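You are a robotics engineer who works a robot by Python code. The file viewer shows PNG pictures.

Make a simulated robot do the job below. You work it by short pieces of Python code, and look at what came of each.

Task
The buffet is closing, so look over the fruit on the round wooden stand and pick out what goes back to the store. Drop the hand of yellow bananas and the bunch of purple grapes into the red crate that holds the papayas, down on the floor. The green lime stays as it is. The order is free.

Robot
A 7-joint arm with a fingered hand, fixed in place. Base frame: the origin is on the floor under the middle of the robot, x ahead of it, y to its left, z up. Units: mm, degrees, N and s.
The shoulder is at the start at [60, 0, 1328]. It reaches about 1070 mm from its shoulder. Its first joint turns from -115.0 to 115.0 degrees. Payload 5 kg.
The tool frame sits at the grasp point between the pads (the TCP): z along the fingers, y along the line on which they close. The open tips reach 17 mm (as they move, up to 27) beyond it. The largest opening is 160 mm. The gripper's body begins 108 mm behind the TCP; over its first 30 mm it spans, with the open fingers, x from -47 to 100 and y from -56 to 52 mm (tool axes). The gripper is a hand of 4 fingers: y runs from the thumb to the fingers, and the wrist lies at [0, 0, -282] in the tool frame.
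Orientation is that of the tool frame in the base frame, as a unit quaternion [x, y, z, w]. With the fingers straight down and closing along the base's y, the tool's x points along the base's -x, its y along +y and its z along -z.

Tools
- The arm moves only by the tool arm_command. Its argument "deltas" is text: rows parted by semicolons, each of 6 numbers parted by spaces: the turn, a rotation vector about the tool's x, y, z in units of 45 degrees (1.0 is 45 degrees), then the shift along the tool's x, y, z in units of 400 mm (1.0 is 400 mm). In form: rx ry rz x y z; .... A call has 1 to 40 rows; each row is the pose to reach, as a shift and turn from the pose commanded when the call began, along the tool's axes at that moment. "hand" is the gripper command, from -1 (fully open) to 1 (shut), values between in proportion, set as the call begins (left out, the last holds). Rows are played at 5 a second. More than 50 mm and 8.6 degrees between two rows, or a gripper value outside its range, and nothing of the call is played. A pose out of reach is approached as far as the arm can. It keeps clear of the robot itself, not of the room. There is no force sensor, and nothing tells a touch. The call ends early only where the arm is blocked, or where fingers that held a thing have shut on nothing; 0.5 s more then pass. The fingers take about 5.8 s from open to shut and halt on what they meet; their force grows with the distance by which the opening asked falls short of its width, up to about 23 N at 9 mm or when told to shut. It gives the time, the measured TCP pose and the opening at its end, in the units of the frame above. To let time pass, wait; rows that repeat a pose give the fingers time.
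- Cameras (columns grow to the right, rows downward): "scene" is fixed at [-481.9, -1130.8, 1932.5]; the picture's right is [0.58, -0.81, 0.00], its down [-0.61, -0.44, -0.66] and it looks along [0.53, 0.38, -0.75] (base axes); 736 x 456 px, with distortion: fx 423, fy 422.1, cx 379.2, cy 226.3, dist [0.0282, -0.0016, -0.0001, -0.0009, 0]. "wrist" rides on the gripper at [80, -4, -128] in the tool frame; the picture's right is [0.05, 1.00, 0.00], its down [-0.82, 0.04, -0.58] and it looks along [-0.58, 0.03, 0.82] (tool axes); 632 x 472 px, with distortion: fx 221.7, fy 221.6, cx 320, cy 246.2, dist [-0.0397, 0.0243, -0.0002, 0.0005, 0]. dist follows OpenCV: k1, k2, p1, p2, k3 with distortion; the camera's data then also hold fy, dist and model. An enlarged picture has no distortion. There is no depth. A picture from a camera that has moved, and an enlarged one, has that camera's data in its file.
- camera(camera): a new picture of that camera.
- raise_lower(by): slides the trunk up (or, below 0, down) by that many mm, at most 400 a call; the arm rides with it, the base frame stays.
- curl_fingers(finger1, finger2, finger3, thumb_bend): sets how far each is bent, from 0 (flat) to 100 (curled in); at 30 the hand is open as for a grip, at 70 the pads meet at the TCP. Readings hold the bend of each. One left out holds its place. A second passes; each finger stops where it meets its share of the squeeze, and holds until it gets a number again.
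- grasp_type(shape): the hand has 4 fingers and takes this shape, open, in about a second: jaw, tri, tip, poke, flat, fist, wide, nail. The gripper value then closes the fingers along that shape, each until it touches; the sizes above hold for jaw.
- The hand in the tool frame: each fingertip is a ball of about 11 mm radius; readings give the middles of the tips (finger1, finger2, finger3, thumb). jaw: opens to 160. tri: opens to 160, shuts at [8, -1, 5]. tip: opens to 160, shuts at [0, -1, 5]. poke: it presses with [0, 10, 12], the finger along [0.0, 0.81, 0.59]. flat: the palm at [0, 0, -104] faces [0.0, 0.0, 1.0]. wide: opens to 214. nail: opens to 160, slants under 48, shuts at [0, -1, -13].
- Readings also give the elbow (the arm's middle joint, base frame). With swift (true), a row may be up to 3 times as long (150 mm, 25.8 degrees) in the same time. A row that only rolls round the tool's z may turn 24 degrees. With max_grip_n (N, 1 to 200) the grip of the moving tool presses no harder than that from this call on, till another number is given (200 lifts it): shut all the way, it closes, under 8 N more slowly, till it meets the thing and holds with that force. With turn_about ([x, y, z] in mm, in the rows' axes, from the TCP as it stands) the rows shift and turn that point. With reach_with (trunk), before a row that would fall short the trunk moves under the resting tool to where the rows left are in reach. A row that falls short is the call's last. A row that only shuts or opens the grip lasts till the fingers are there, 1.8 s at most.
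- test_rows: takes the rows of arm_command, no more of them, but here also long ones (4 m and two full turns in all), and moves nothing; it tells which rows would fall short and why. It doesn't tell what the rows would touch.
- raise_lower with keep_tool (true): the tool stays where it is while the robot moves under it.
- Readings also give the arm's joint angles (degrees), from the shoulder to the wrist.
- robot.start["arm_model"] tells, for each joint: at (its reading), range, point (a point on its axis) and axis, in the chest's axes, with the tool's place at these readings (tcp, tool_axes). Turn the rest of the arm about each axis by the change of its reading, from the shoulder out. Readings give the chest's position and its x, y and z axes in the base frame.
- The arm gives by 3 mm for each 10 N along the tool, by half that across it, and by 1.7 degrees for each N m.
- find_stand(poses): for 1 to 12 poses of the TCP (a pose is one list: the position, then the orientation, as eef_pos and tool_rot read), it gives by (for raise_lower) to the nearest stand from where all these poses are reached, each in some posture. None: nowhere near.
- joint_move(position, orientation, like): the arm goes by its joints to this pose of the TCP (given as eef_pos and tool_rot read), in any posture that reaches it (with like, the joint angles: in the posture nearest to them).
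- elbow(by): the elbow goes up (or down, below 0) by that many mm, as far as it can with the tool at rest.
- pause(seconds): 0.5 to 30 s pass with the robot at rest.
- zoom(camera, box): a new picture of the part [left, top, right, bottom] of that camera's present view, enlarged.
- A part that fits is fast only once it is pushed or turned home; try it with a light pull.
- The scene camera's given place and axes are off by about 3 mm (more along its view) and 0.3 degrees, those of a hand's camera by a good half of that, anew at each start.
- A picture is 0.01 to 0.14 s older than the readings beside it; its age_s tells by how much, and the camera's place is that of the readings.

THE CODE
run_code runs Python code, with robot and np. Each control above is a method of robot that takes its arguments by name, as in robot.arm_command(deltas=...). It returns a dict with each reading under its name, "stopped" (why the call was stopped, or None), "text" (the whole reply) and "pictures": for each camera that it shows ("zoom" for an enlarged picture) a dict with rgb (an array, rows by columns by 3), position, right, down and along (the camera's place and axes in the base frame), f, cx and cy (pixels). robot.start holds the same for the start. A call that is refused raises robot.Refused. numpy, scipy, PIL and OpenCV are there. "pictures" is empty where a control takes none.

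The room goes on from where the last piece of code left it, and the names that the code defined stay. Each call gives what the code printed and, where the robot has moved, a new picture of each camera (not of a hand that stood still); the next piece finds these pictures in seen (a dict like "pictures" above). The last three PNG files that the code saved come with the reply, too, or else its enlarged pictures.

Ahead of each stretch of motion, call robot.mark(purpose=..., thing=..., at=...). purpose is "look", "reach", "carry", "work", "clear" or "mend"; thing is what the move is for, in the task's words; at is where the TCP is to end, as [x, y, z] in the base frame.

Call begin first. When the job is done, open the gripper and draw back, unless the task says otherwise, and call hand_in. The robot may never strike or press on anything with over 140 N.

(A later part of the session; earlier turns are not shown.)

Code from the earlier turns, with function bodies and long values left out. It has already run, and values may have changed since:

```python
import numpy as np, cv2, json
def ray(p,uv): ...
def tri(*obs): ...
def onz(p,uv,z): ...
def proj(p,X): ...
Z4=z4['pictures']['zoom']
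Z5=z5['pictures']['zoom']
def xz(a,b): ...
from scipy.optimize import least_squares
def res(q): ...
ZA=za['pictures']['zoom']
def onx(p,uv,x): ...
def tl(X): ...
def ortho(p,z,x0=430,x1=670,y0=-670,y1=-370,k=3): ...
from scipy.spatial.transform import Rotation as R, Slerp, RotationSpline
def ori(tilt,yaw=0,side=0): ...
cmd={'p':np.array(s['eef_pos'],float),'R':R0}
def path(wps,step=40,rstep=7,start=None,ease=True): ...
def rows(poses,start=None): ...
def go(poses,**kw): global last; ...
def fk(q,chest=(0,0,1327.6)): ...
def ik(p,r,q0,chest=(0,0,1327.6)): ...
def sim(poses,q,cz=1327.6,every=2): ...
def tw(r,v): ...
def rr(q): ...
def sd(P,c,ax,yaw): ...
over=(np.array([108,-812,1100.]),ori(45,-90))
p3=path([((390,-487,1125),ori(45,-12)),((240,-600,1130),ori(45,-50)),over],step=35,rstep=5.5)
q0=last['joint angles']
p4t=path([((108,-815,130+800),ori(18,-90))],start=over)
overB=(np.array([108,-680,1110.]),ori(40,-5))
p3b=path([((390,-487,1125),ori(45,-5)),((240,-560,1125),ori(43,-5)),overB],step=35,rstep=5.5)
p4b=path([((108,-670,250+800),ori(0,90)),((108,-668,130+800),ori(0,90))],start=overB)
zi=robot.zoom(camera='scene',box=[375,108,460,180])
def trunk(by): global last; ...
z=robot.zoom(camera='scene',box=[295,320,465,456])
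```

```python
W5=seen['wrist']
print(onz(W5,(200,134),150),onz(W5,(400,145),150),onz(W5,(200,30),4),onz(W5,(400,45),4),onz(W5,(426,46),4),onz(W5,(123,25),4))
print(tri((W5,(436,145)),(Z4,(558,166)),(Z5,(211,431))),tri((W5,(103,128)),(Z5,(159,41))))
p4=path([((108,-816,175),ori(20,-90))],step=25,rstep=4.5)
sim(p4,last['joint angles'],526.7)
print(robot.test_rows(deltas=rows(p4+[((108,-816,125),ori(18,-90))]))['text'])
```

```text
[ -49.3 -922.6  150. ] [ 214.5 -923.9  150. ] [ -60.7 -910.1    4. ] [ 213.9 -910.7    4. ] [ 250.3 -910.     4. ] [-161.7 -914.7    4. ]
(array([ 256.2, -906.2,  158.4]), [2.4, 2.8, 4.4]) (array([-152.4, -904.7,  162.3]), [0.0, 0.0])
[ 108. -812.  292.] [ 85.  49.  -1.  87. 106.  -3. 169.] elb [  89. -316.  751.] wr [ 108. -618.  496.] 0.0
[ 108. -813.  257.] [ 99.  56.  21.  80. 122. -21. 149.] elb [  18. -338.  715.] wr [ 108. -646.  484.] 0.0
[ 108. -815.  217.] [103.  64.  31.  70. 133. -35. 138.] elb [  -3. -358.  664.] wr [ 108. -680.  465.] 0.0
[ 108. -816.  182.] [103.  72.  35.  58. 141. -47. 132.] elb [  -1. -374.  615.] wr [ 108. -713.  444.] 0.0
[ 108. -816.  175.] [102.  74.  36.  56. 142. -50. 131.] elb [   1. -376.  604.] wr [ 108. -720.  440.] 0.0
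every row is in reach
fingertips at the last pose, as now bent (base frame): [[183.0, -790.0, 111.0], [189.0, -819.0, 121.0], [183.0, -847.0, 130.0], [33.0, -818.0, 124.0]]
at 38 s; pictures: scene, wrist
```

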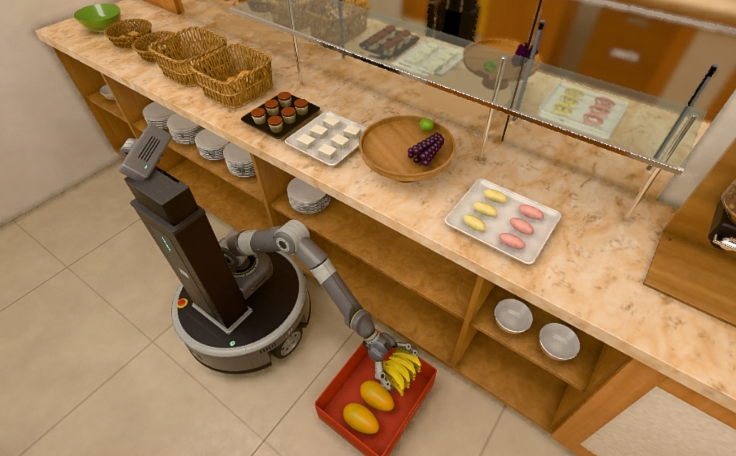

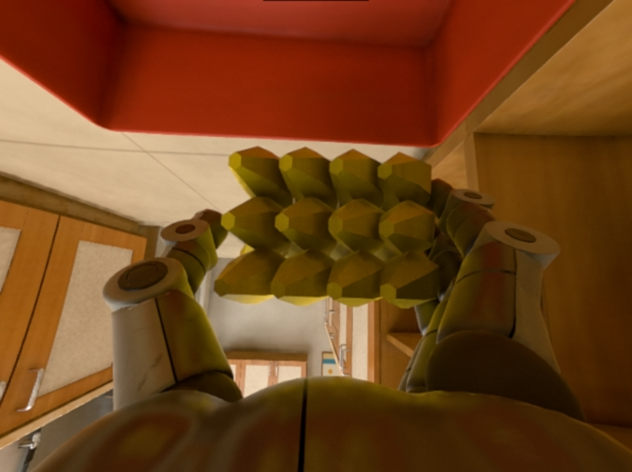

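```python
go(path([((108,-818,148),ori(18,-90))],step=25,rstep=4.5))
z=robot.zoom(camera='scene',box=[330,330,450,430]);ZK2=z['pictures']['zoom']
```

```text
clock: 40.4
eef_pos: [109.2, -818.0, 150.1]
tool_rot: [0.698, 0.698, -0.111, 0.111]
finger_gap: 132.0
shape: jaw
bend: [38.0, 35.0, 38.0, 37.0]
fingertips: [[29.7, 73.9, 6.9], [0.3, 79.4, 7.1], [-29.7, 73.1, 6.2], [0.2, -77.4, 4.0]]
joint angles: [101.0, 77.9, 36.4, 50.0, 144.3, -52.7, 129.2]
elbow: [12.1, -382.2, 578.1]
joints allow a turn about the tool's z of: [50.0, -290.0]
trunk travel left (down, up): [-137.0, 853.0]
chest position: [-0.1, -0.2, 527.6]
chest axes: [[1.0, 0.0, -0.0001], [0.0, 1.0, 0.001], [0.0001, -0.001, 1.0]]
at 40 s; pictures: scene, wrist, 070_zoom.png
```

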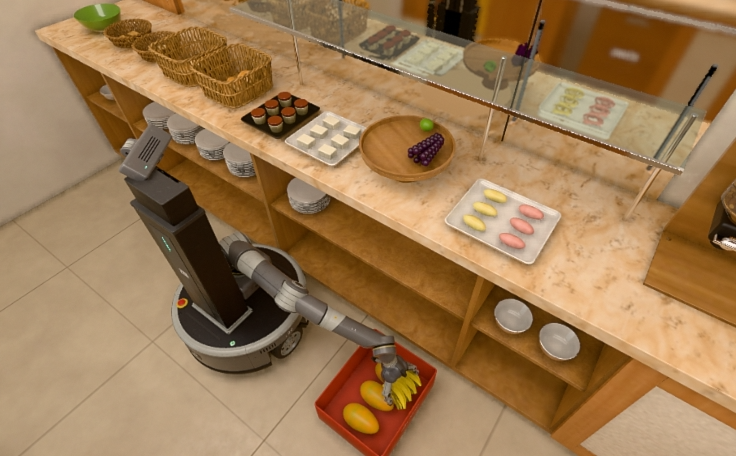

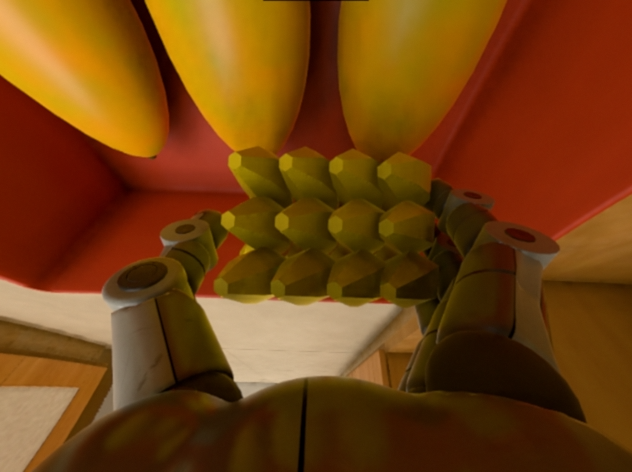

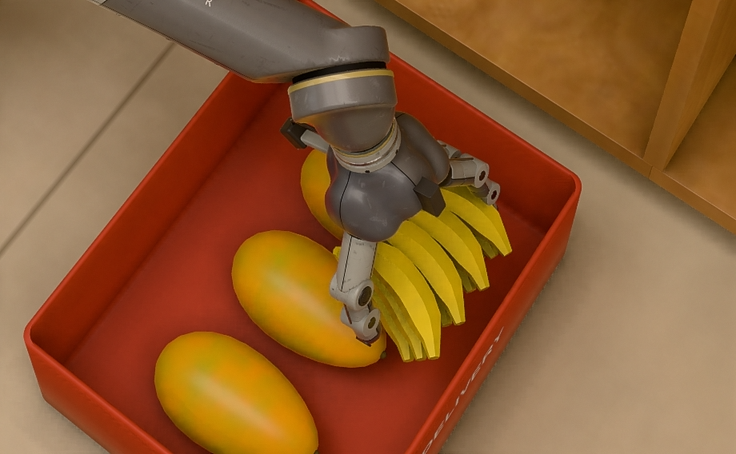

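```python
W6=seen['wrist']
go([(np.array([107.5,-818-4*t,148-26*t]),ori(18,-90)) for t in (.25,.55,.8,1)])
z=robot.zoom(camera='scene',box=[330,330,450,430]);ZK3=z['pictures']['zoom']
```

```text
clock: 41.7
eef_pos: [109.0, -824.1, 124.0]
tool_rot: [0.698, 0.698, -0.111, 0.111]
finger_gap: 132.0
shape: jaw
bend: [38.0, 35.0, 38.0, 37.0]
fingertips: [[29.7, 73.9, 6.9], [0.3, 79.4, 7.1], [-29.7, 73.1, 6.2], [0.2, -77.4, 4.0]]
joint angles: [99.9, 81.6, 36.3, 45.9, 144.1, -52.4, 127.8]
elbow: [18.3, -384.3, 551.8]
joints allow a turn about the tool's z of: [50.0, -310.0]
trunk travel left (down, up): [-137.0, 853.0]
chest position: [-0.1, -0.2, 527.6]
chest axes: [[1.0, 0.0, -0.0001], [0.0, 1.0, 0.001], [0.0001, -0.001, 1.0]]
at 42 s; pictures: scene, wrist, 073_zoom.png
```

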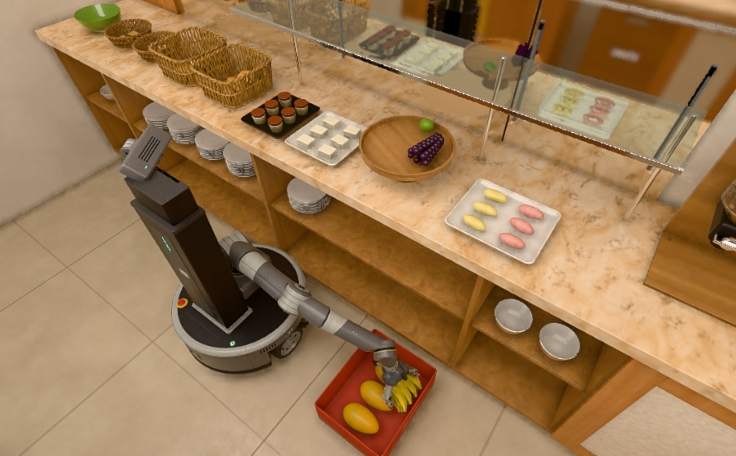

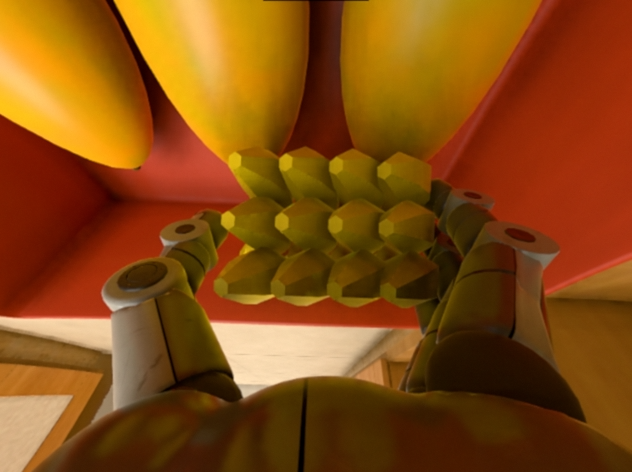

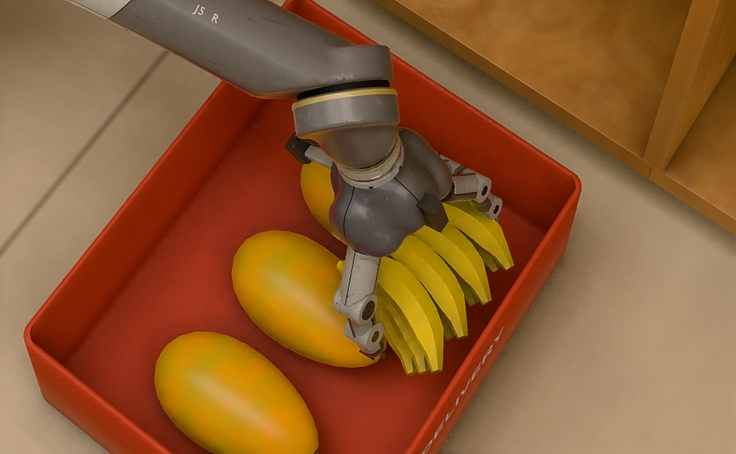

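```python
pl=(np.array([107.5,-822,113.]),ori(18,-90))
robot.mark(purpose='clear',thing='hand of yellow bananas',at=[108,-822,114])
go([(np.array([107.5,-822,117.]),ori(18,-90)),pl,pl,pl,pl,pl,pl],hand=-1)
z=robot.zoom(camera='scene',box=[330,330,450,430]);ZK4=z['pictures']['zoom']
```

```text
clock: 43.3
eef_pos: [107.3, -822.9, 119.5]
tool_rot: [0.698, 0.699, -0.113, 0.109]
finger_gap: 160.1
shape: jaw
bend: [30.0, 30.0, 30.0, 27.0]
fingertips: [[29.6, 90.0, 7.9], [0.4, 91.1, 6.9], [-29.8, 90.4, 7.3], [0.0, -93.9, 3.2]]
joint angles: [99.6, 82.4, 36.0, 45.1, 143.8, -52.2, 127.5]
elbow: [18.1, -385.9, 544.9]
joints allow a turn about the tool's z of: [50.0, -310.0]
trunk travel left (down, up): [-137.0, 853.0]
chest position: [-0.1, 0.2, 527.6]
chest axes: [[1.0, -0.0002, 0.0], [0.0002, 1.0, 0.0001], [0.0, -0.0001, 1.0]]
at 43 s; pictures: scene, wrist, 076_zoom.png
```

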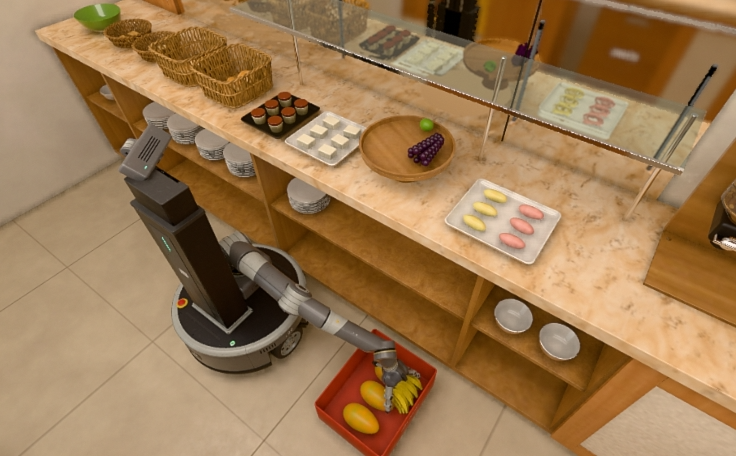

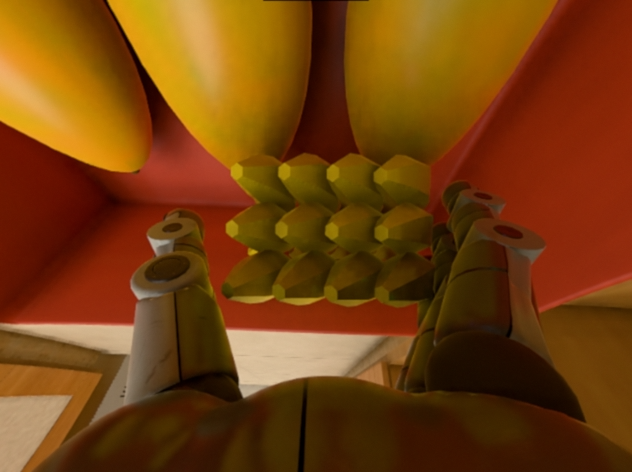

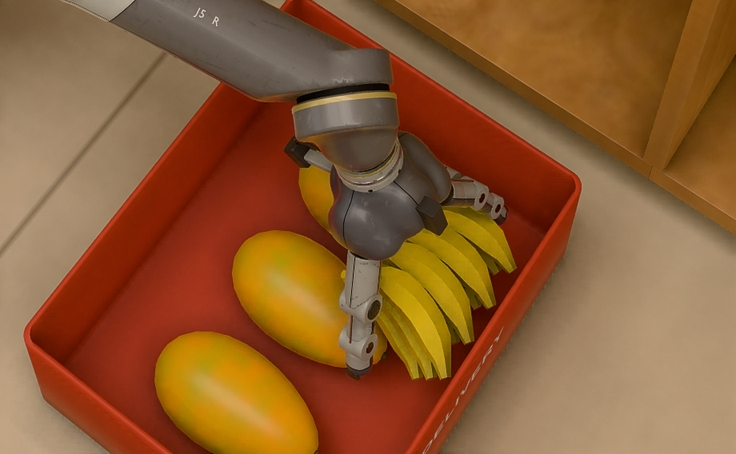

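```python
robot.mark(purpose='clear',thing='hand of yellow bananas',at=[108,-822,518])
trunk(400)
z=robot.zoom(camera='scene',box=[330,330,450,430]);ZK5=z['pictures']['zoom']
if not last['stopped']:
    robot.mark(purpose='reach',thing='bunch of purple grapes',at=[510,-612,1055])
    trunk(400)
print(last['text'])
zi=robot.zoom(camera='scene',box=[385,112,465,178]);ZI5=zi['pictures']['zoom']
```

```text
None 48.6 [108.0, -822.6, 515.6] 160.1 [ 107.5 -822.   512.9]
None 53.9 [108.3, -822.4, 915.6] 160.1 [ 107.5 -822.   910.4]
clock: 53.9
eef_pos: [108.3, -822.4, 915.6]
tool_rot: [0.699, 0.698, -0.111, 0.11]
finger_gap: 160.1
shape: jaw
bend: [30.0, 30.0, 30.0, 26.0]
fingertips: [[29.6, 90.0, 7.9], [0.4, 91.1, 6.9], [-29.8, 90.4, 7.3], [0.4, -93.2, 4.3]]
joint angles: [99.6, 82.5, 36.2, 45.0, 144.1, -52.4, 127.4]
elbow: [16.5, -385.6, 1345.4]
trunk travel left (down, up): [-937.0, 53.0]
chest position: [0.1, -0.4, 1325.0]
chest axes: [[1.0, 0.0, 0.0], [0.0, 1.0, 0.0002], [0.0, -0.0002, 1.0]]
at 54 s; pictures: scene, wrist, 079_zoom.png, 081_zoom.png
```

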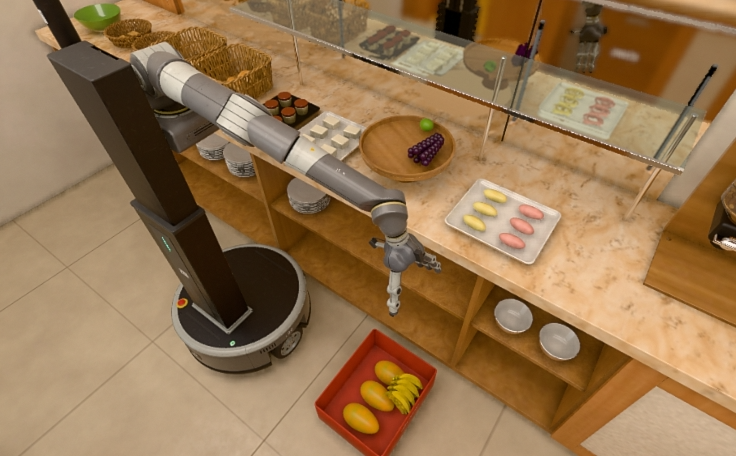

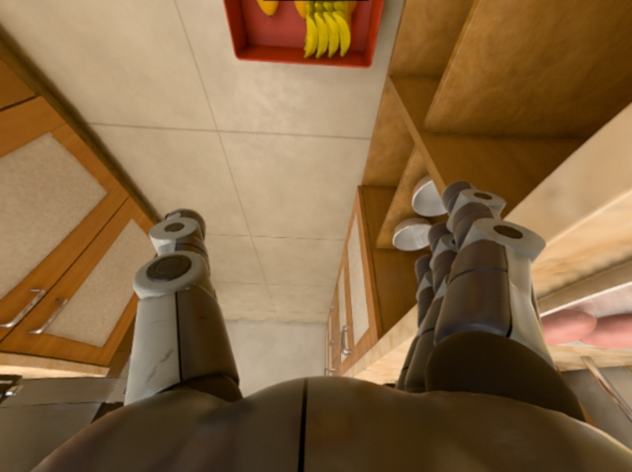

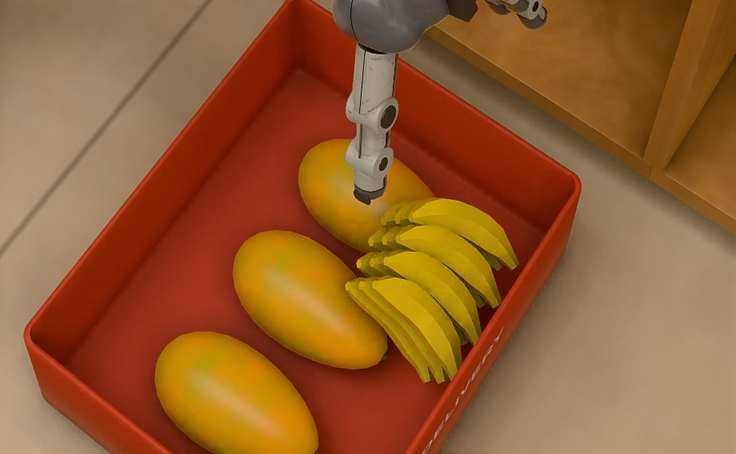

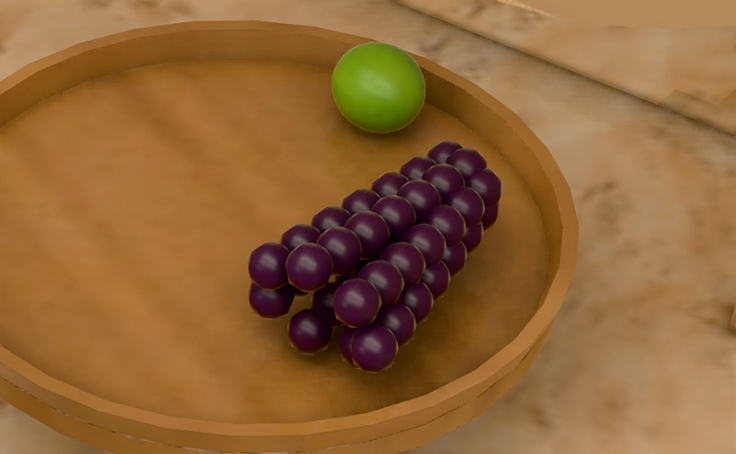

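```python
oldg=[((409,325),(309,266),[456.8,-594.4,1073.6]),((373,325),(271,265),[459.9,-571.5,1061.1]),((454,356),(357,301),[454,-623.3,1069.1]),((470,397),(374,348),[450.9,-636.3,1051.1]),((410,383),(310,330),[465.1,-592.9,1029.3]),((527,222),(446,158),[582.2,-589.5,1060.1]),((546,229),(467,166),[578.8,-603.4,1063.6])]
for a,b,X in oldg:
    print(np.array(X)+onz(ZI5,b,X[2])-onz(ZA,a,X[2]))
z=robot.zoom(camera='scene',box=[330,330,450,430]);ZK6=z['pictures']['zoom']
gg=(np.array([511,-613,1060.]),ori(38,0))
preg=(gg[0]-gg[1].apply([0,0,110]),gg[1])
p5=path([((125,-790,1080),ori(38,-82)),((250,-650,1165),ori(40,-35)),preg],step=42,rstep=7)
sim(p5+path([gg],start=preg),last['joint angles'],1325)
print(len(p5),robot.test_rows(deltas=rows(p5+[gg]))['text'])
```

```text
[ 456.5 -603.8 1073.6]
[ 460.5 -581.2 1061.1]
[ 452.6 -632.6 1069.1]
[ 448.1 -646.2 1051.1]
[ 464.4 -602.7 1029.3]
[ 580.9 -604.5 1060.1]
[ 577.3 -618.5 1063.6]
[ 108. -821.  928.] [101.  79.  35.  50. 142. -49. 128.] elb [   9. -383. 1364.] wr [ 106. -726. 1193.] 0.0
[ 113. -810. 1011.] [105.  65.  33.  70. 134. -34. 132.] elb [ -12. -357. 1460.] wr [ 102. -679. 1260.] 0.0
[ 124. -791. 1078.] [103.  51.  24.  86. 123. -16. 139.] elb [   5. -320. 1538.] wr [ 101. -622. 1301.] 0.0
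[ 145. -758. 1115.] [112.  47.  34.  93. 139. -13. 108.] elb [ -34. -293. 1563.] wr [  82. -594. 1336.] 0.0
[ 181. -708. 1145.] [112.  41.  35. 100. 164. -12.  76.] elb [ -23. -265. 1597.] wr [ 102. -559. 1364.] 18.5
[ 226. -664. 1163.] [112.  38.  40. 104. 164. -15.  70.] elb [ -15. -254. 1610.] wr [ 142. -534. 1379.] 42.5
[ 279. -640. 1165.] [112.  43.  47. 100. 164. -23.  64.] elb [ -19. -272. 1591.] wr [ 181. -543. 1384.] 51.7
[ 351. -622. 1161.] [112.  54.  58.  90. 164. -40.  58.] elb [ -31. -315. 1534.] wr [ 221. -581. 1386.] 34.0
[ 427. -614. 1150.] [110.  65.  66.  83. 164. -51.  51.] elb [ -27. -348. 1475.] wr [ 253. -606. 1372.] 0.0
[ 451. -613. 1137.] [106.  67.  66.  79. 163. -52.  50.] elb [  -8. -358. 1460.] wr [ 277. -613. 1359.] 0.0
[ 488. -613. 1090.] [101.  72.  63.  76. 160. -48.  50.] elb [  24. -372. 1431.] wr [ 314. -613. 1312.] 0.0
[ 511. -613. 1060.] [ 97.  75.  61.  73. 159. -46.  49.] elb [  46. -379. 1410.] wr [ 338. -613. 1282.] 0.0
18 would fall short: row 9, 10, 11, 12, 13, 14, 15, 16, 17, 18 (row 9: joint 1, 5 at its end (1 is at the shoulder); short by 34.0 mm and 7.0 degrees; another posture of the arm reaches the last pose; with reach_with the robot looks for a place from which the rows are in reach)
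fingertips at the last pose, as now bent (base frame): [[492.0, -522.0, 1041.0], [516.0, -522.0, 1060.0], [540.0, -523.0, 1078.0], [514.0, -706.0, 1062.0]]
at 54 s; pictures: scene, wrist, 083_zoom.png
```

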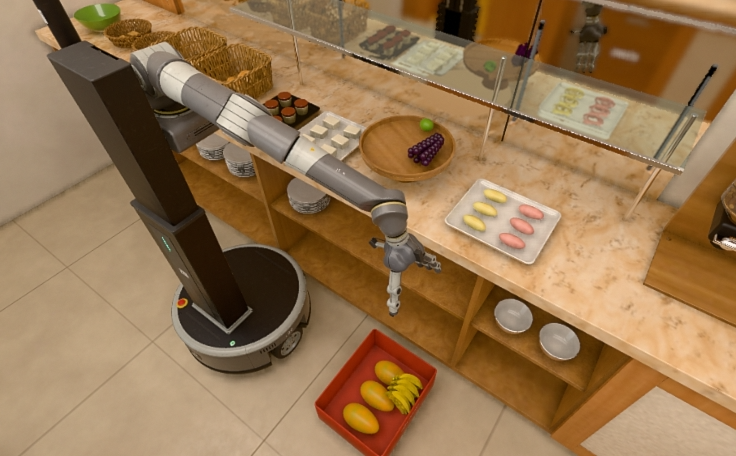

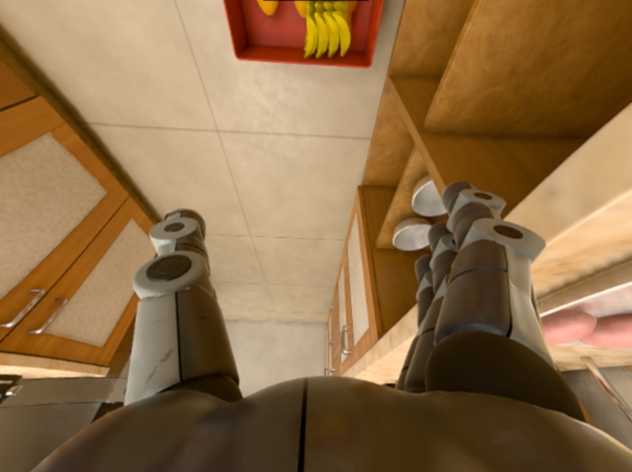

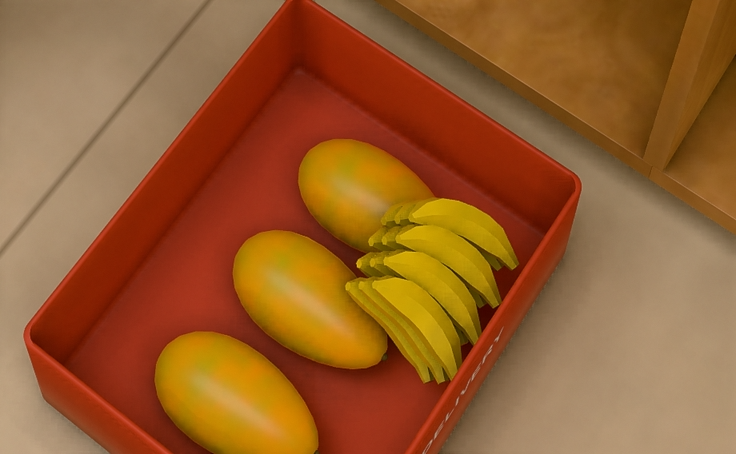

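```python
gg=(np.array([513,-615,1054.5]),ori(36,-3.5))
preg=(gg[0]-gg[1].apply([0,0,105]),gg[1])
for wp in [[((118,-800,1105),ori(47,-88)),((255,-660,1160),ori(44,-42)),preg],[((125,-790,1110),ori(50,-87)),((260,-660,1160),ori(44,-42)),preg]]:
    p5=path(wp,step=42,rstep=7)
    sim(p5+path([gg],start=preg),last['joint angles'],1325)
    t=robot.test_rows(deltas=rows(p5+[gg]))['text'];print(len(p5),t)
    if t.startswith('every'):break
```

```text
[ 108. -822.  928.] [101.  79.  35.  51. 142. -48. 129.] elb [  10. -383. 1365.] wr [ 107. -725. 1193.] 0.0
[ 110. -817. 1014.] [102.  64.  29.  71. 132. -31. 138.] elb [ 1.000e+00 -3.580e+02  1.466e+03] wr [ 107. -676. 1257.] 0.0
[ 115. -806. 1086.] [ 89.  49.   5.  87. 122.  -6. 151.] elb [  68. -318. 1549.] wr [ 109. -619. 1297.] 0.0
[ 126. -788. 1119.] [ 81.  44.  -8.  95. 121.  10. 143.] elb [ 101. -293. 1577.] wr [  95. -585. 1312.] 0.0
[ 158. -746. 1140.] [ 90.  38.   3. 101.  97.  15. 150.] elb [  64. -269. 1605.] wr [  84. -558. 1337.] 0.0
[ 204. -697. 1155.] [ 90.  34.   4. 106.  82.  23. 152.] elb [  64. -247. 1625.] wr [  91. -533. 1354.] 0.0
[ 254. -660. 1160.] [ 88.  33.   4. 106.  69.  31. 152.] elb [  71. -241. 1630.] wr [ 109. -529. 1362.] 0.0
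[ 309. -639. 1159.] [ 83.  34.   3. 102.  55.  38. 156.] elb [  92. -247. 1623.] wr [ 147. -545. 1370.] 0.0
[ 374. -622. 1153.] [ 77.  38.   2.  94.  43.  45. 158.] elb [ 121. -261. 1606.] wr [ 206. -568. 1372.] 0.0
[ 438. -612. 1142.] [ 71.  44.   2.  84.  33.  53. 159.] elb [ 155. -280. 1577.] wr [ 271. -595. 1369.] 0.0
[ 458. -612. 1130.] [ 70.  46.   2.  81.  31.  54. 160.] elb [ 167. -288. 1563.] wr [ 293. -601. 1358.] 0.0
[ 492. -614. 1084.] [ 68.  52.   2.  77.  33.  50. 161.] elb [ 187. -305. 1530.] wr [ 326. -604. 1312.] 0.0
[ 513. -615. 1054.] [ 66.  56.   3.  74.  35.  48. 162.] elb [ 201. -314. 1506.] wr [ 348. -605. 1282.] 0.0
20 every row is in reach
fingertips at the last pose, as now bent (base frame): [[499.0, -523.0, 1036.0], [523.0, -525.0, 1054.0], [548.0, -527.0, 1072.0], [510.0, -708.0, 1057.0]]
at 54 s; pictures: scene, wrist
```

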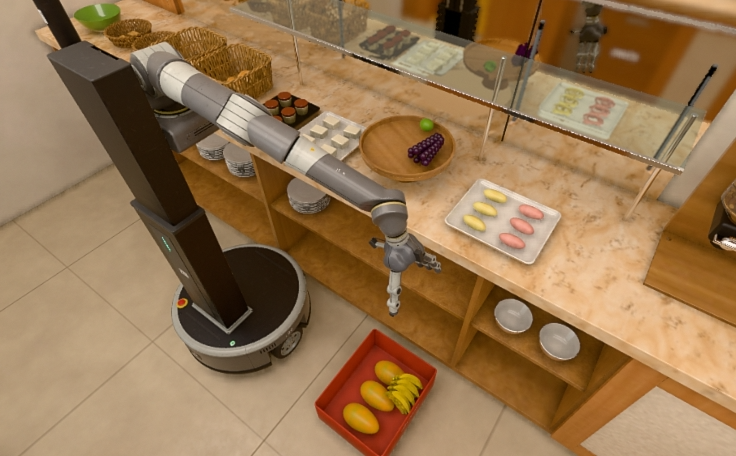

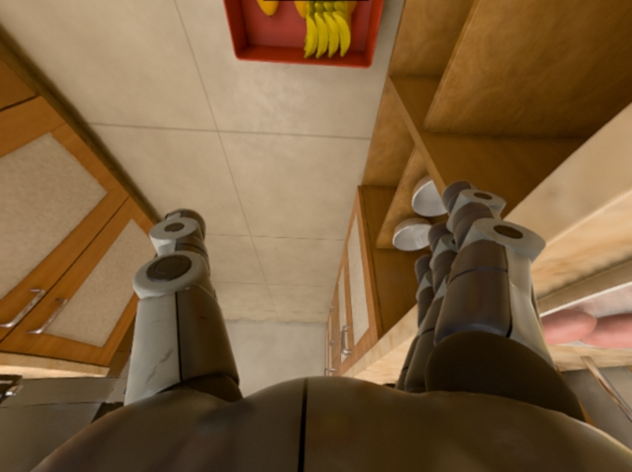

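```python
robot.mark(purpose='reach',thing='bunch of purple grapes',at=[513,-615,1055])
go(p5,hand=-0.3)
z=robot.zoom(camera='wrist',box=[200,70,440,250]);ZL=z['pictures']['zoom']
zg=robot.zoom(camera='scene',box=[330,40,490,190]);ZG=zg['pictures']['zoom']
```

```text
clock: 58.6
eef_pos: [453.9, -610.3, 1146.3]
tool_rot: [0.03, 0.951, -0.008, 0.307]
finger_gap: 103.1
shape: jaw
bend: [44.0, 44.0, 44.0, 45.0]
fingertips: [[30.1, 61.8, 7.3], [0.5, 61.7, 7.5], [-30.1, 62.1, 6.8], [-0.3, -65.4, 4.0]]
joint angles: [62.5, 45.5, -10.3, 80.8, 38.0, 60.4, 154.3]
elbow: [192.2, -270.5, 1569.4]
joints allow a turn about the tool's z of: [20.0, -360.0]
trunk travel left (down, up): [-937.0, 53.0]
chest position: [0.1, -0.7, 1325.9]
chest axes: [[1.0, 0.0, -0.0002], [0.0, 1.0, 0.0], [0.0002, 0.0, 1.0]]
at 59 s; pictures: scene, wrist, 089_zoom.png, 090_zoom.png
```

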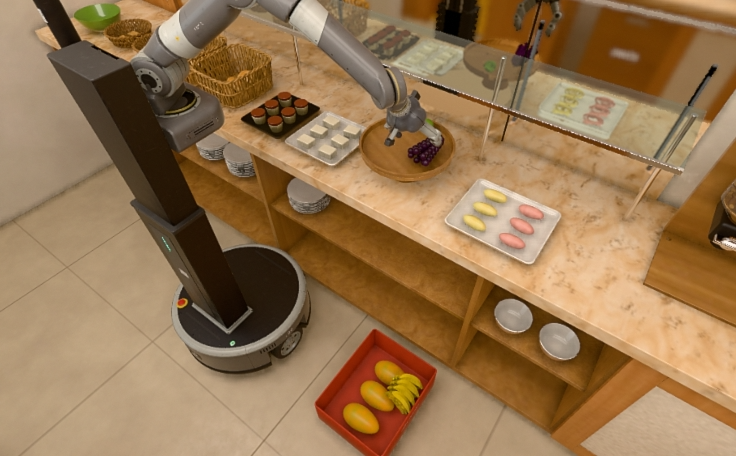

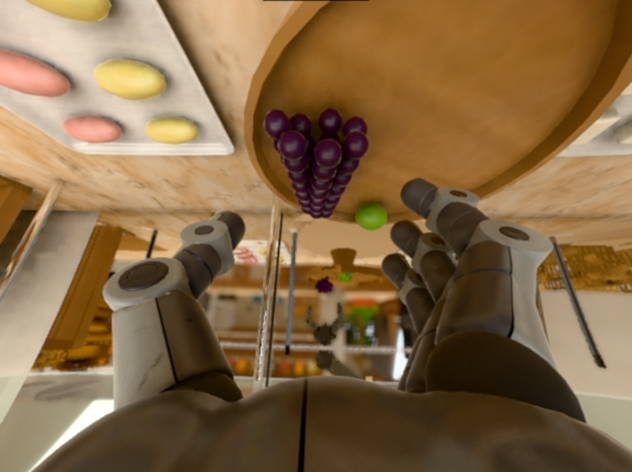

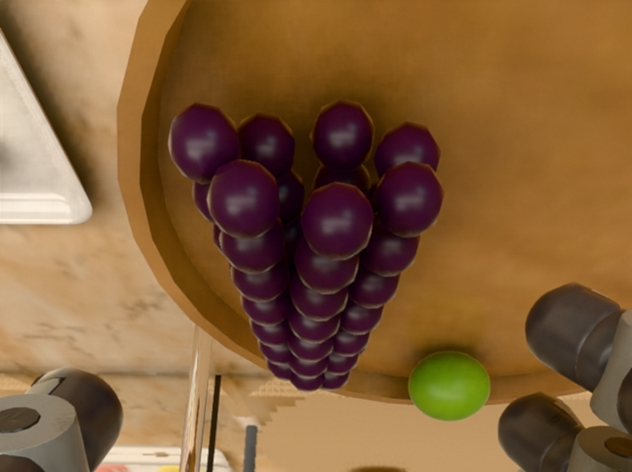

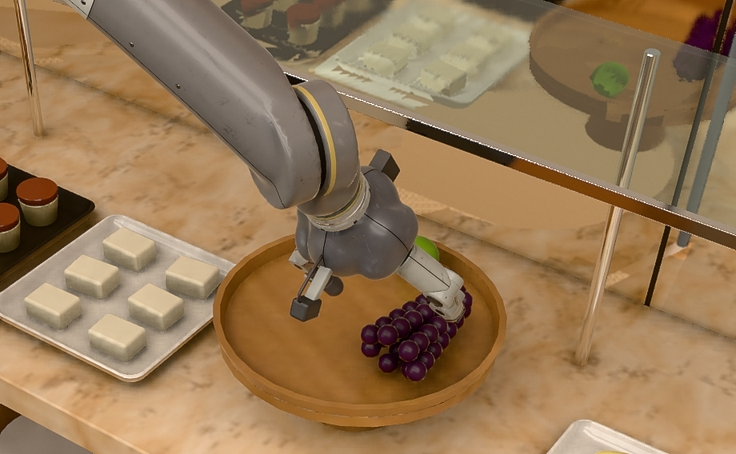

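```python
print(cmd['p'],last['eef_pos'])
for a,b in [((309,266),(338,221)),((271,265),(409,200)),((357,301),(244,199)),((374,348),(204,143)),((310,330),(343,135)),((467,166),(308,376))]:
    print(tri((ZI5,a),(ZL,b)))
print('lime',tri((ZI5,(379,87)),(ZL,(450,385))))
def fitc(l):
    def res(q):
        r=[]
        for P,pts in l:
            for uv in pts:
                o,d=ray(P,uv);X=o+d*(q[2]-o[2])/d[2];r.append(np.hypot(X[0]-q[0],X[1]-q[1])-q[3])
        return r
    o=least_squares(res,[520,-530,1030,160]);return o.x.round(1),np.abs(o.fun).max().round(1)
print('rim inner top',fitc([(ZI5,[(100,43),(235,27),(350,41),(470,90),(540,160),(563,230),(540,310),(460,378),(350,417),(200,425),(60,399)]),(ZL,[(142,130),(160,55),(148,225),(190,290),(250,345)])]))
print('floor edge',fitc([(ZI5,[(60,97),(150,68),(240,60),(320,67),(470,125),(530,190),(548,250)]),(ZL,[(160,125),(175,55),(165,215),(200,275),(250,323),(400,375)])]))
```

```text
[ 451.397664   -611.23223972 1139.44678441] [453.9, -610.3, 1146.3]
(array([ 453.6, -605.2, 1075.3]), [1.6, 1.6])
(array([ 458.2, -582.4, 1062.3]), [1.8, 1.8])
(array([ 450.1, -633.8, 1070.5]), [1.5, 1.5])
(array([ 447. , -647.1, 1051.4]), [1.8, 1.8])
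(array([ 463.5, -603.6, 1029.3]), [1.7, 1.7])
(array([ 573.2, -619.5, 1065.8]), [2.2, 2.2])
lime (array([ 634.5, -534.2, 1039.6]), [1.5, 1.5])
rim inner top (array([ 518.2, -525.8, 1027.1,  159.7]), np.float64(5.0))
floor edge (array([ 517.8, -535. , 1020.4,  145. ]), np.float64(1.7))
at 59 s; pictures: none, as the robot has not moved
```

```python
cmd['p']=np.array(last['eef_pos'],float)
gg=(np.array([512,-614.5,1056.]),ori(36,-3.5))
go(path([gg],step=24))
go([gg],hand=1,max_grip_n=15)
z=robot.zoom(camera='wrist',box=[110,90,530,380]);ZM=z['pictures']['zoom']
zg=robot.zoom(camera='scene',box=[370,95,470,180]);ZG=zg['pictures']['zoom']
```

```text
clock: 61.2
eef_pos: [509.2, -616.1, 1053.8]
tool_rot: [0.03, 0.951, -0.008, 0.308]
finger_gap: 103.1
shape: jaw
bend: [44.0, 44.0, 44.0, 45.0]
fingertips: [[30.1, 61.8, 7.3], [0.5, 61.7, 7.5], [-30.1, 62.1, 6.8], [-0.3, -65.4, 4.0]]
joint angles: [60.4, 56.7, -7.3, 74.2, 43.4, 52.6, 155.7]
elbow: [228.2, -302.4, 1508.3]
joints allow a turn about the tool's z of: [20.0, -360.0]
trunk travel left (down, up): [-937.0, 53.0]
chest position: [-0.0, -0.9, 1326.2]
chest axes: [[1.0, 0.0, -0.0001], [0.0, 1.0, 0.0002], [0.0001, -0.0002, 1.0]]
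clock: 64.1
eef_pos: [509.4, -616.5, 1053.4]
tool_rot: [0.03, 0.951, -0.008, 0.308]
finger_gap: 55.3
shape: jaw
bend: [55.0, 57.0, 58.0, 55.0]
fingertips: [[29.9, 39.6, 6.4], [-0.1, 36.8, 7.0], [-29.6, 34.0, 5.9], [0.2, -41.8, 4.1]]
joint angles: [60.4, 56.8, -7.3, 74.0, 43.3, 52.7, 155.7]
elbow: [225.8, -300.4, 1507.2]
joints allow a turn about the tool's z of: [20.0, -360.0]
trunk travel left (down, up): [-937.0, 53.0]
chest position: [-0.0, -0.9, 1326.2]
chest axes: [[1.0, 0.0, -0.0001], [0.0, 1.0, 0.0003], [0.0001, -0.0003, 1.0]]
at 64 s; pictures: scene, wrist, 094_zoom.png, 095_zoom.png
```

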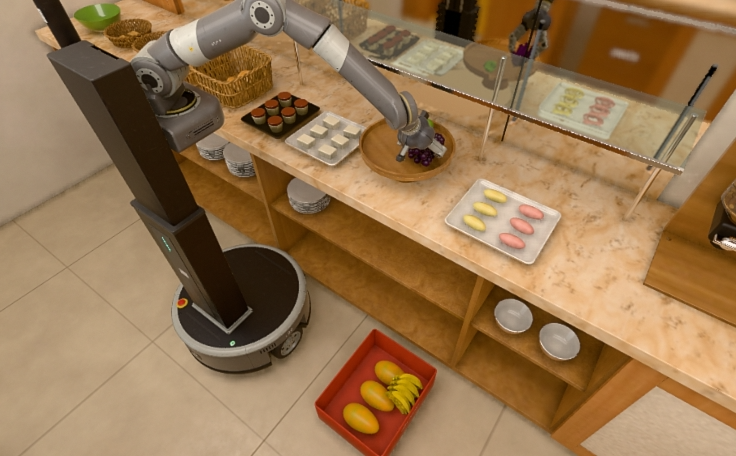

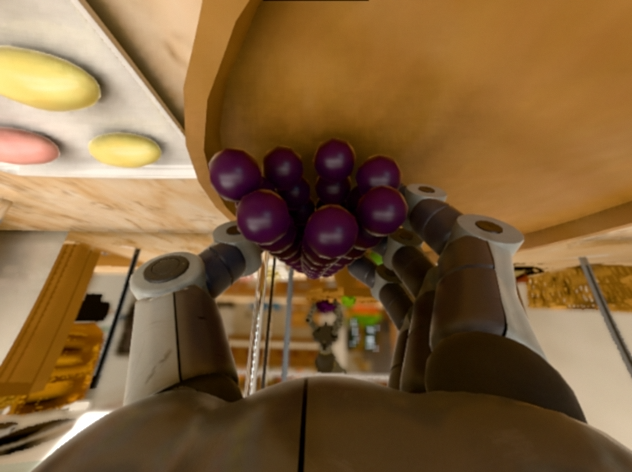

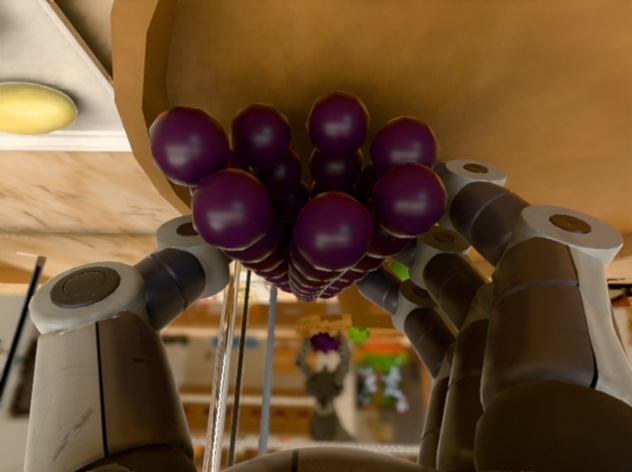

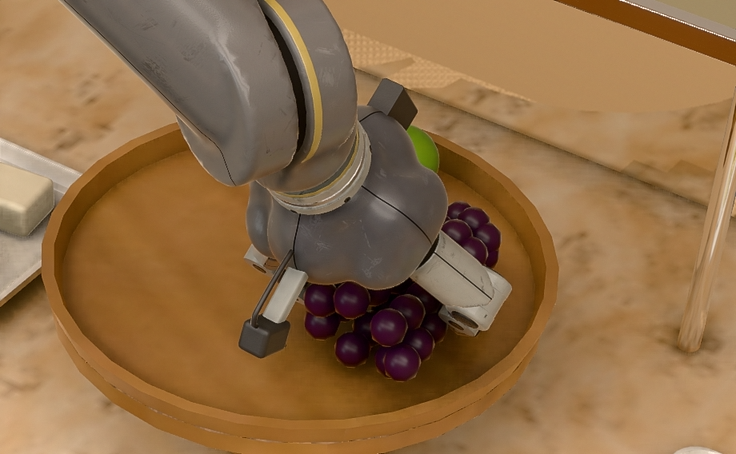

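```python
robot.mark(purpose='carry',thing='bunch of purple grapes',at=[0,-635,70])
go([(gg[0]+np.array(d),gg[1]) for d in [(0,0,4),(0,0,11),(-1,0,20),(-5,0,30),(-12,0,38)]])
z=robot.zoom(camera='wrist',box=[110,90,530,380]);ZM2=z['pictures']['zoom']
z=robot.zoom(camera='scene',box=[295,320,465,456]);ZK7=z['pictures']['zoom']
```

```text
clock: 65.6
eef_pos: [497.8, -615.1, 1092.0]
tool_rot: [0.031, 0.951, -0.009, 0.309]
finger_gap: 55.3
shape: jaw
bend: [55.0, 57.0, 58.0, 55.0]
fingertips: [[29.9, 39.6, 6.4], [-0.1, 36.8, 7.0], [-29.6, 34.0, 5.9], [0.2, -41.8, 4.1]]
joint angles: [60.3, 52.7, -8.7, 75.8, 41.4, 55.5, 156.2]
elbow: [217.8, -291.6, 1529.0]
joints allow a turn about the tool's z of: [20.0, -360.0]
trunk travel left (down, up): [-937.0, 53.0]
chest position: [0.3, -1.1, 1326.2]
chest axes: [[1.0, 0.0, -0.0003], [0.0, 1.0, 0.0004], [0.0003, -0.0004, 1.0]]
at 66 s; pictures: scene, wrist, 098_zoom.png, 099_zoom.png
```

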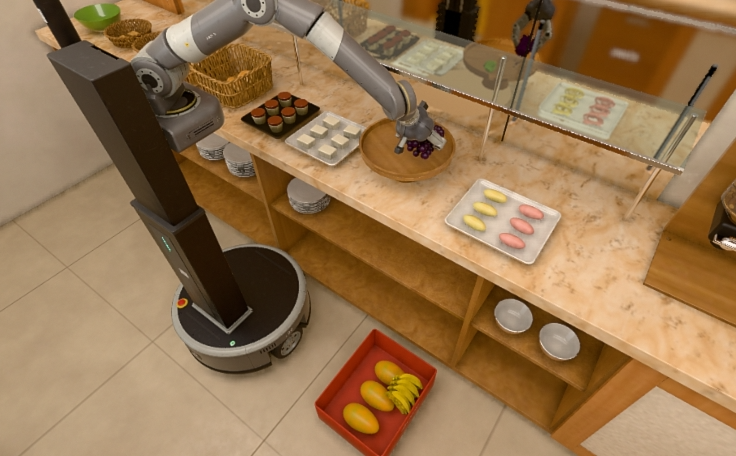

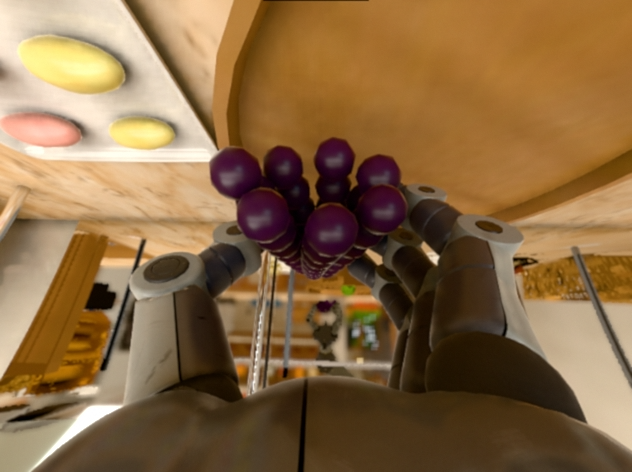

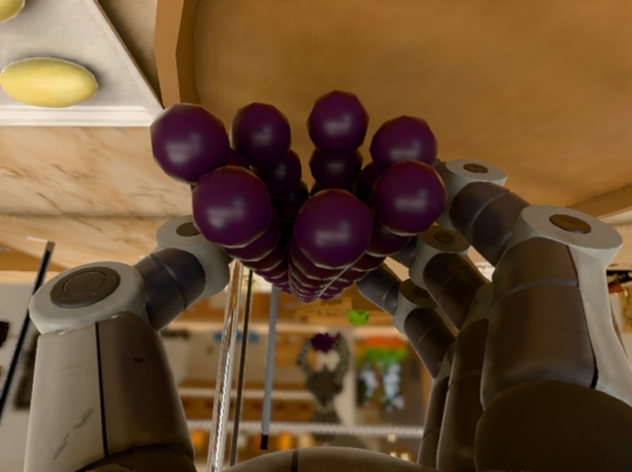

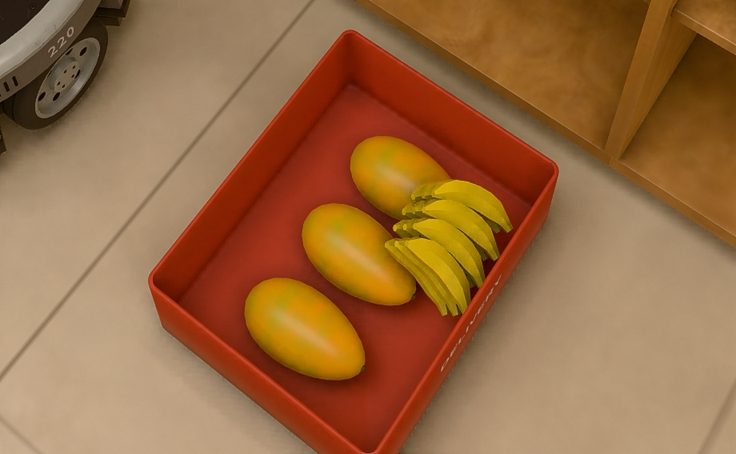

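```python
W7=seen['wrist'];Rc=R.from_quat(last['tool_rot']);pc=np.array(last['eef_pos'])
def tx(uv,x):
    o,d=ray(W7,uv);o=Rc.inv().apply(o-pc);d=Rc.inv().apply(d);return (o+d*(x-o[0])/d[0]).round(1)
fj1,fj2,tj1,tj2=tx((487,226),37),tx((426,188),39),tx((165,268),14),tx((235,230),13);print(fj1,fj2,tj1,tj2)
S=[]
def seg(a,b,r):
    for t in np.linspace(0,1,5):S.append(np.r_[np.array(a)*(1-t)+np.array(b)*t,r])
op=7
for x in(30,0,-30):
    seg((x,48,-103),(x,fj1[1]+2,fj1[2]),12.5);seg((x,fj1[1]+2,fj1[2]),(x,fj2[1]+5,fj2[2]),12);seg((x,fj2[1]+5,fj2[2]),(x,38+op,6.5),11)
seg((0,-45,-103),(0,tj1[1]-2,tj1[2]),15);seg((0,tj1[1]-2,tj1[2]),(0,tj2[1]-5,tj2[2]),14);seg((0,tj2[1]-5,tj2[2]),(0,-42-op,4),13)
S=np.array(S)
def clr(p,r):
    X=p+r.apply(S[:,:3]);w=(-580-X[:,1]-S[:,3])[X[:,2]-S[:,3]<162].min()
    pp=min((sd(X,np.array([x,-729,49]),np.array([47,72,46.]),0)-S[:,3]).min() for x in(-65,51,167))
    return round(w,1),round(pp,1),(p-r.apply([0,0,282])).round()
for tilt,side,p in[(10,28,(113,-640,82)),(10,24,(113,-644,80)),(15,24,(116,-644,80)),(10,20,(113,-648,76)),(20,24,(119,-644,82))]:
    r=ori(tilt,0,side);print(tilt,side,p,clr(np.array(p,float),r),r.apply([0,0,1]).round(2),robot.find_stand(poses=[list(map(float,np.r_[p,r.as_quat()]))])['text'])
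```

```text
[ 37.   71.1 -45.4] [39.  58.7 -7.2] [ 14.  -68.4 -54.8] [ 13.  -48.8 -19.2]
10 28 (113, -640, 82) (np.float64(-7.4), np.float64(3.3), array([  64., -770.,  327.])) [ 0.17  0.46 -0.87] by: None
10 24 (113, -644, 80) (np.float64(-5.4), np.float64(1.2), array([  64., -757.,  334.])) [ 0.17  0.4  -0.9 ] by: None
15 24 (116, -644, 80) (np.float64(-6.5), np.float64(-1.8), array([  43., -755.,  329.])) [ 0.26  0.39 -0.88] by: None
10 20 (113, -648, 76) (np.float64(-3.2), np.float64(-0.7), array([  64., -743.,  337.])) [ 0.17  0.34 -0.93] by: None
20 24 (119, -644, 82) (np.float64(-7.6), np.float64(-4.5), array([  23., -752.,  324.])) [ 0.34  0.38 -0.86] by: None
at 66 s; pictures: scene, wrist
```

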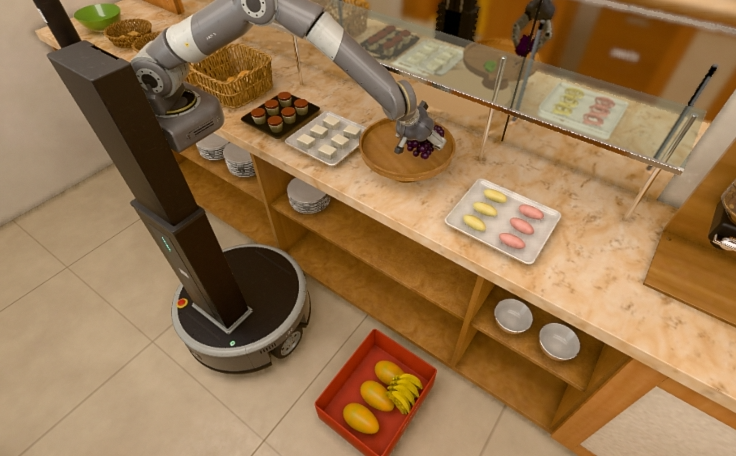

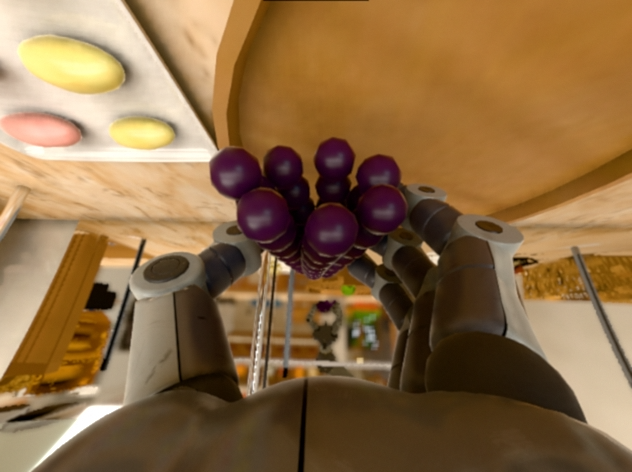

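```python
Rg=R.from_quat([0.03,0.951,-0.008,0.308]);pg=np.array([509.4,-616.5,1053.4])
big=np.array([[454,-605,1074],[459,-582,1062],[451,-634,1070],[448,-647,1051],[464,-603,1029],[462,-581,1041],[458,-630,1032.]]);cb=big.mean(0);ct=np.array([581,-618,1051.])
G=np.vstack([(big-cb)*(1-.45*t)+cb*(1-t)+ct*t for t in np.linspace(0,1,7)]);Gt=Rg.inv().apply(G-pg)
SA=np.vstack([S,np.c_[Gt,np.full(len(Gt),11.5)]])
def clr2(p,r):
    X=p+r.apply(SA[:,:3]);rad=SA[:,3];m=X[:,2]-rad<162
    w=min((-580-X[:,1]-rad)[m].min(),(252-X[:,0]-rad)[m].min(),(X[:,0]+152-rad)[m].min(),(X[:,2]-rad-6).min())
    pp=min((sd(X,np.array([x,-729,49]),np.array([47,72,46.]),0)-rad).min() for x in(-65,51,167))
    return w,pp
for yaw in(-20,0,15,30,45,60,75,90,110,130):
    best=None
    for tilt in(-15,-8,0,8,16,26,36):
      for side in(0,8,15):
        r=ori(tilt,yaw,side);X=r.apply(SA[:,:3]);y=-585-(X[:,1]+SA[:,3]).max()
        for x in range(84,150,6):
            wr=np.array([x,y,90])-r.apply([0,0,282])
            if np.hypot(wr[0]-60,wr[1])>735:continue
            lo_,hi_=40,140
            for _ in range(6):
                zz=(lo_+hi_)/2
                if min(clr2(np.array([x,y,zz]),r))>=3:hi_=zz
                else:lo_=zz
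            if best is None or hi_<best[0]:best=(round(hi_),x,round(y),tilt,side)
    print(yaw,best)
```

```text
-20 (121, 108, -677, 36, 15)
0 (113, 90, -661, 26, 15)
15 (106, 90, -667, -15, 15)
30 (104, 96, -671, -15, 15)
45 (102, 90, -665, 0, 8)
60 (101, 84, -659, -8, 15)
75 (96, 96, -654, -8, 0)
90 (92, 96, -654, -8, 15)
110 (85, 108, -649, -15, 15)
130 (90, 120, -656, -8, 8)
at 66 s; pictures: none, as the robot has not moved
```

```python
rp=ori(27,3,12)
for p in[(97,-666,114),(97,-666,118),(92,-666,114)]:print(p,np.round(clr2(np.array(p,float),rp),1))
print(robot.find_stand(poses=[list(map(float,np.r_[p,rp.as_quat()])) for p in[(97,-666,114),(97,-666,290)]])['text'])
over2=(np.array([97,-668,1090.]),rp)
p6=path([((385,-615,1118),ori(36,-3)),((230,-640,1115),ori(32,0,6)),over2],step=38,rstep=6)
q=sim(p6,last['joint angles'],1326)
sim(path([((97,-666,114),rp)],start=(over2[0]-[0,0,800],rp)),q,526,every=3)
print(robot.test_rows(deltas=rows(p6+[((97,-666,914),rp)]))['text'])
```

```text
(97, -666, 114) [10.1  0.8]
(97, -666, 118) [10.1  4.4]
(92, -666, 114) [10.1  1.2]
by: None
[ 487. -615. 1098.] [ 61.  51.  -9.  77.  41.  56. 155.] elb [ 213. -289. 1537.] wr [ 322. -604. 1326.] 0.0
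[ 424. -615. 1114.] [ 66.  47.  -9.  83.  40.  59. 149.] elb [ 181. -286. 1560.] wr [ 259. -605. 1342.] 0.0
[ 352. -617. 1118.] [ 72.  46. -10.  85.  36.  65. 143.] elb [ 150. -290. 1569.] wr [ 190. -616. 1348.] 0.0
[ 279. -630. 1117.] [ 77.  48. -11.  80.  28.  74. 140.] elb [ 123. -307. 1557.] wr [ 124. -644. 1351.] 0.0
[ 207. -644. 1113.] [ 82.  52. -13.  72.  19.  85. 136.] elb [  95. -326. 1535.] wr [  61. -675. 1353.] 0.0
[ 136. -659. 1100.] [ 87.  58. -14.  61.  10.  95. 131.] elb [  66. -349. 1497.] wr [   3. -708. 1344.] 0.0
[  97. -668. 1090.] [ 90.  63. -15.  53.   5. 102. 129.] elb [  48. -362. 1467.] wr [ -28. -727. 1335.] 0.0
[  97. -668.  278.] [ 90.  64. -15.  53.   6. 101. 129.] elb [  48. -364.  661.] wr [ -28. -727.  524.] 0.0
[  97. -667.  185.] [ 91.  72. -14.  51.  10.  94. 130.] elb [  44. -380.  607.] wr [ -28. -726.  431.] 0.0
[  97. -666.  114.] [ 92.  80. -13.  46.  12.  90. 130.] elb [  39. -387.  553.] wr [ -28. -725.  359.] 0.0
every row is in reach
fingertips at the last pose, as now bent (base frame): [[69.0, -625.0, 902.0], [96.0, -630.0, 914.0], [123.0, -634.0, 928.0], [99.0, -707.0, 900.0]]
at 66 s; pictures: scene, wrist
```

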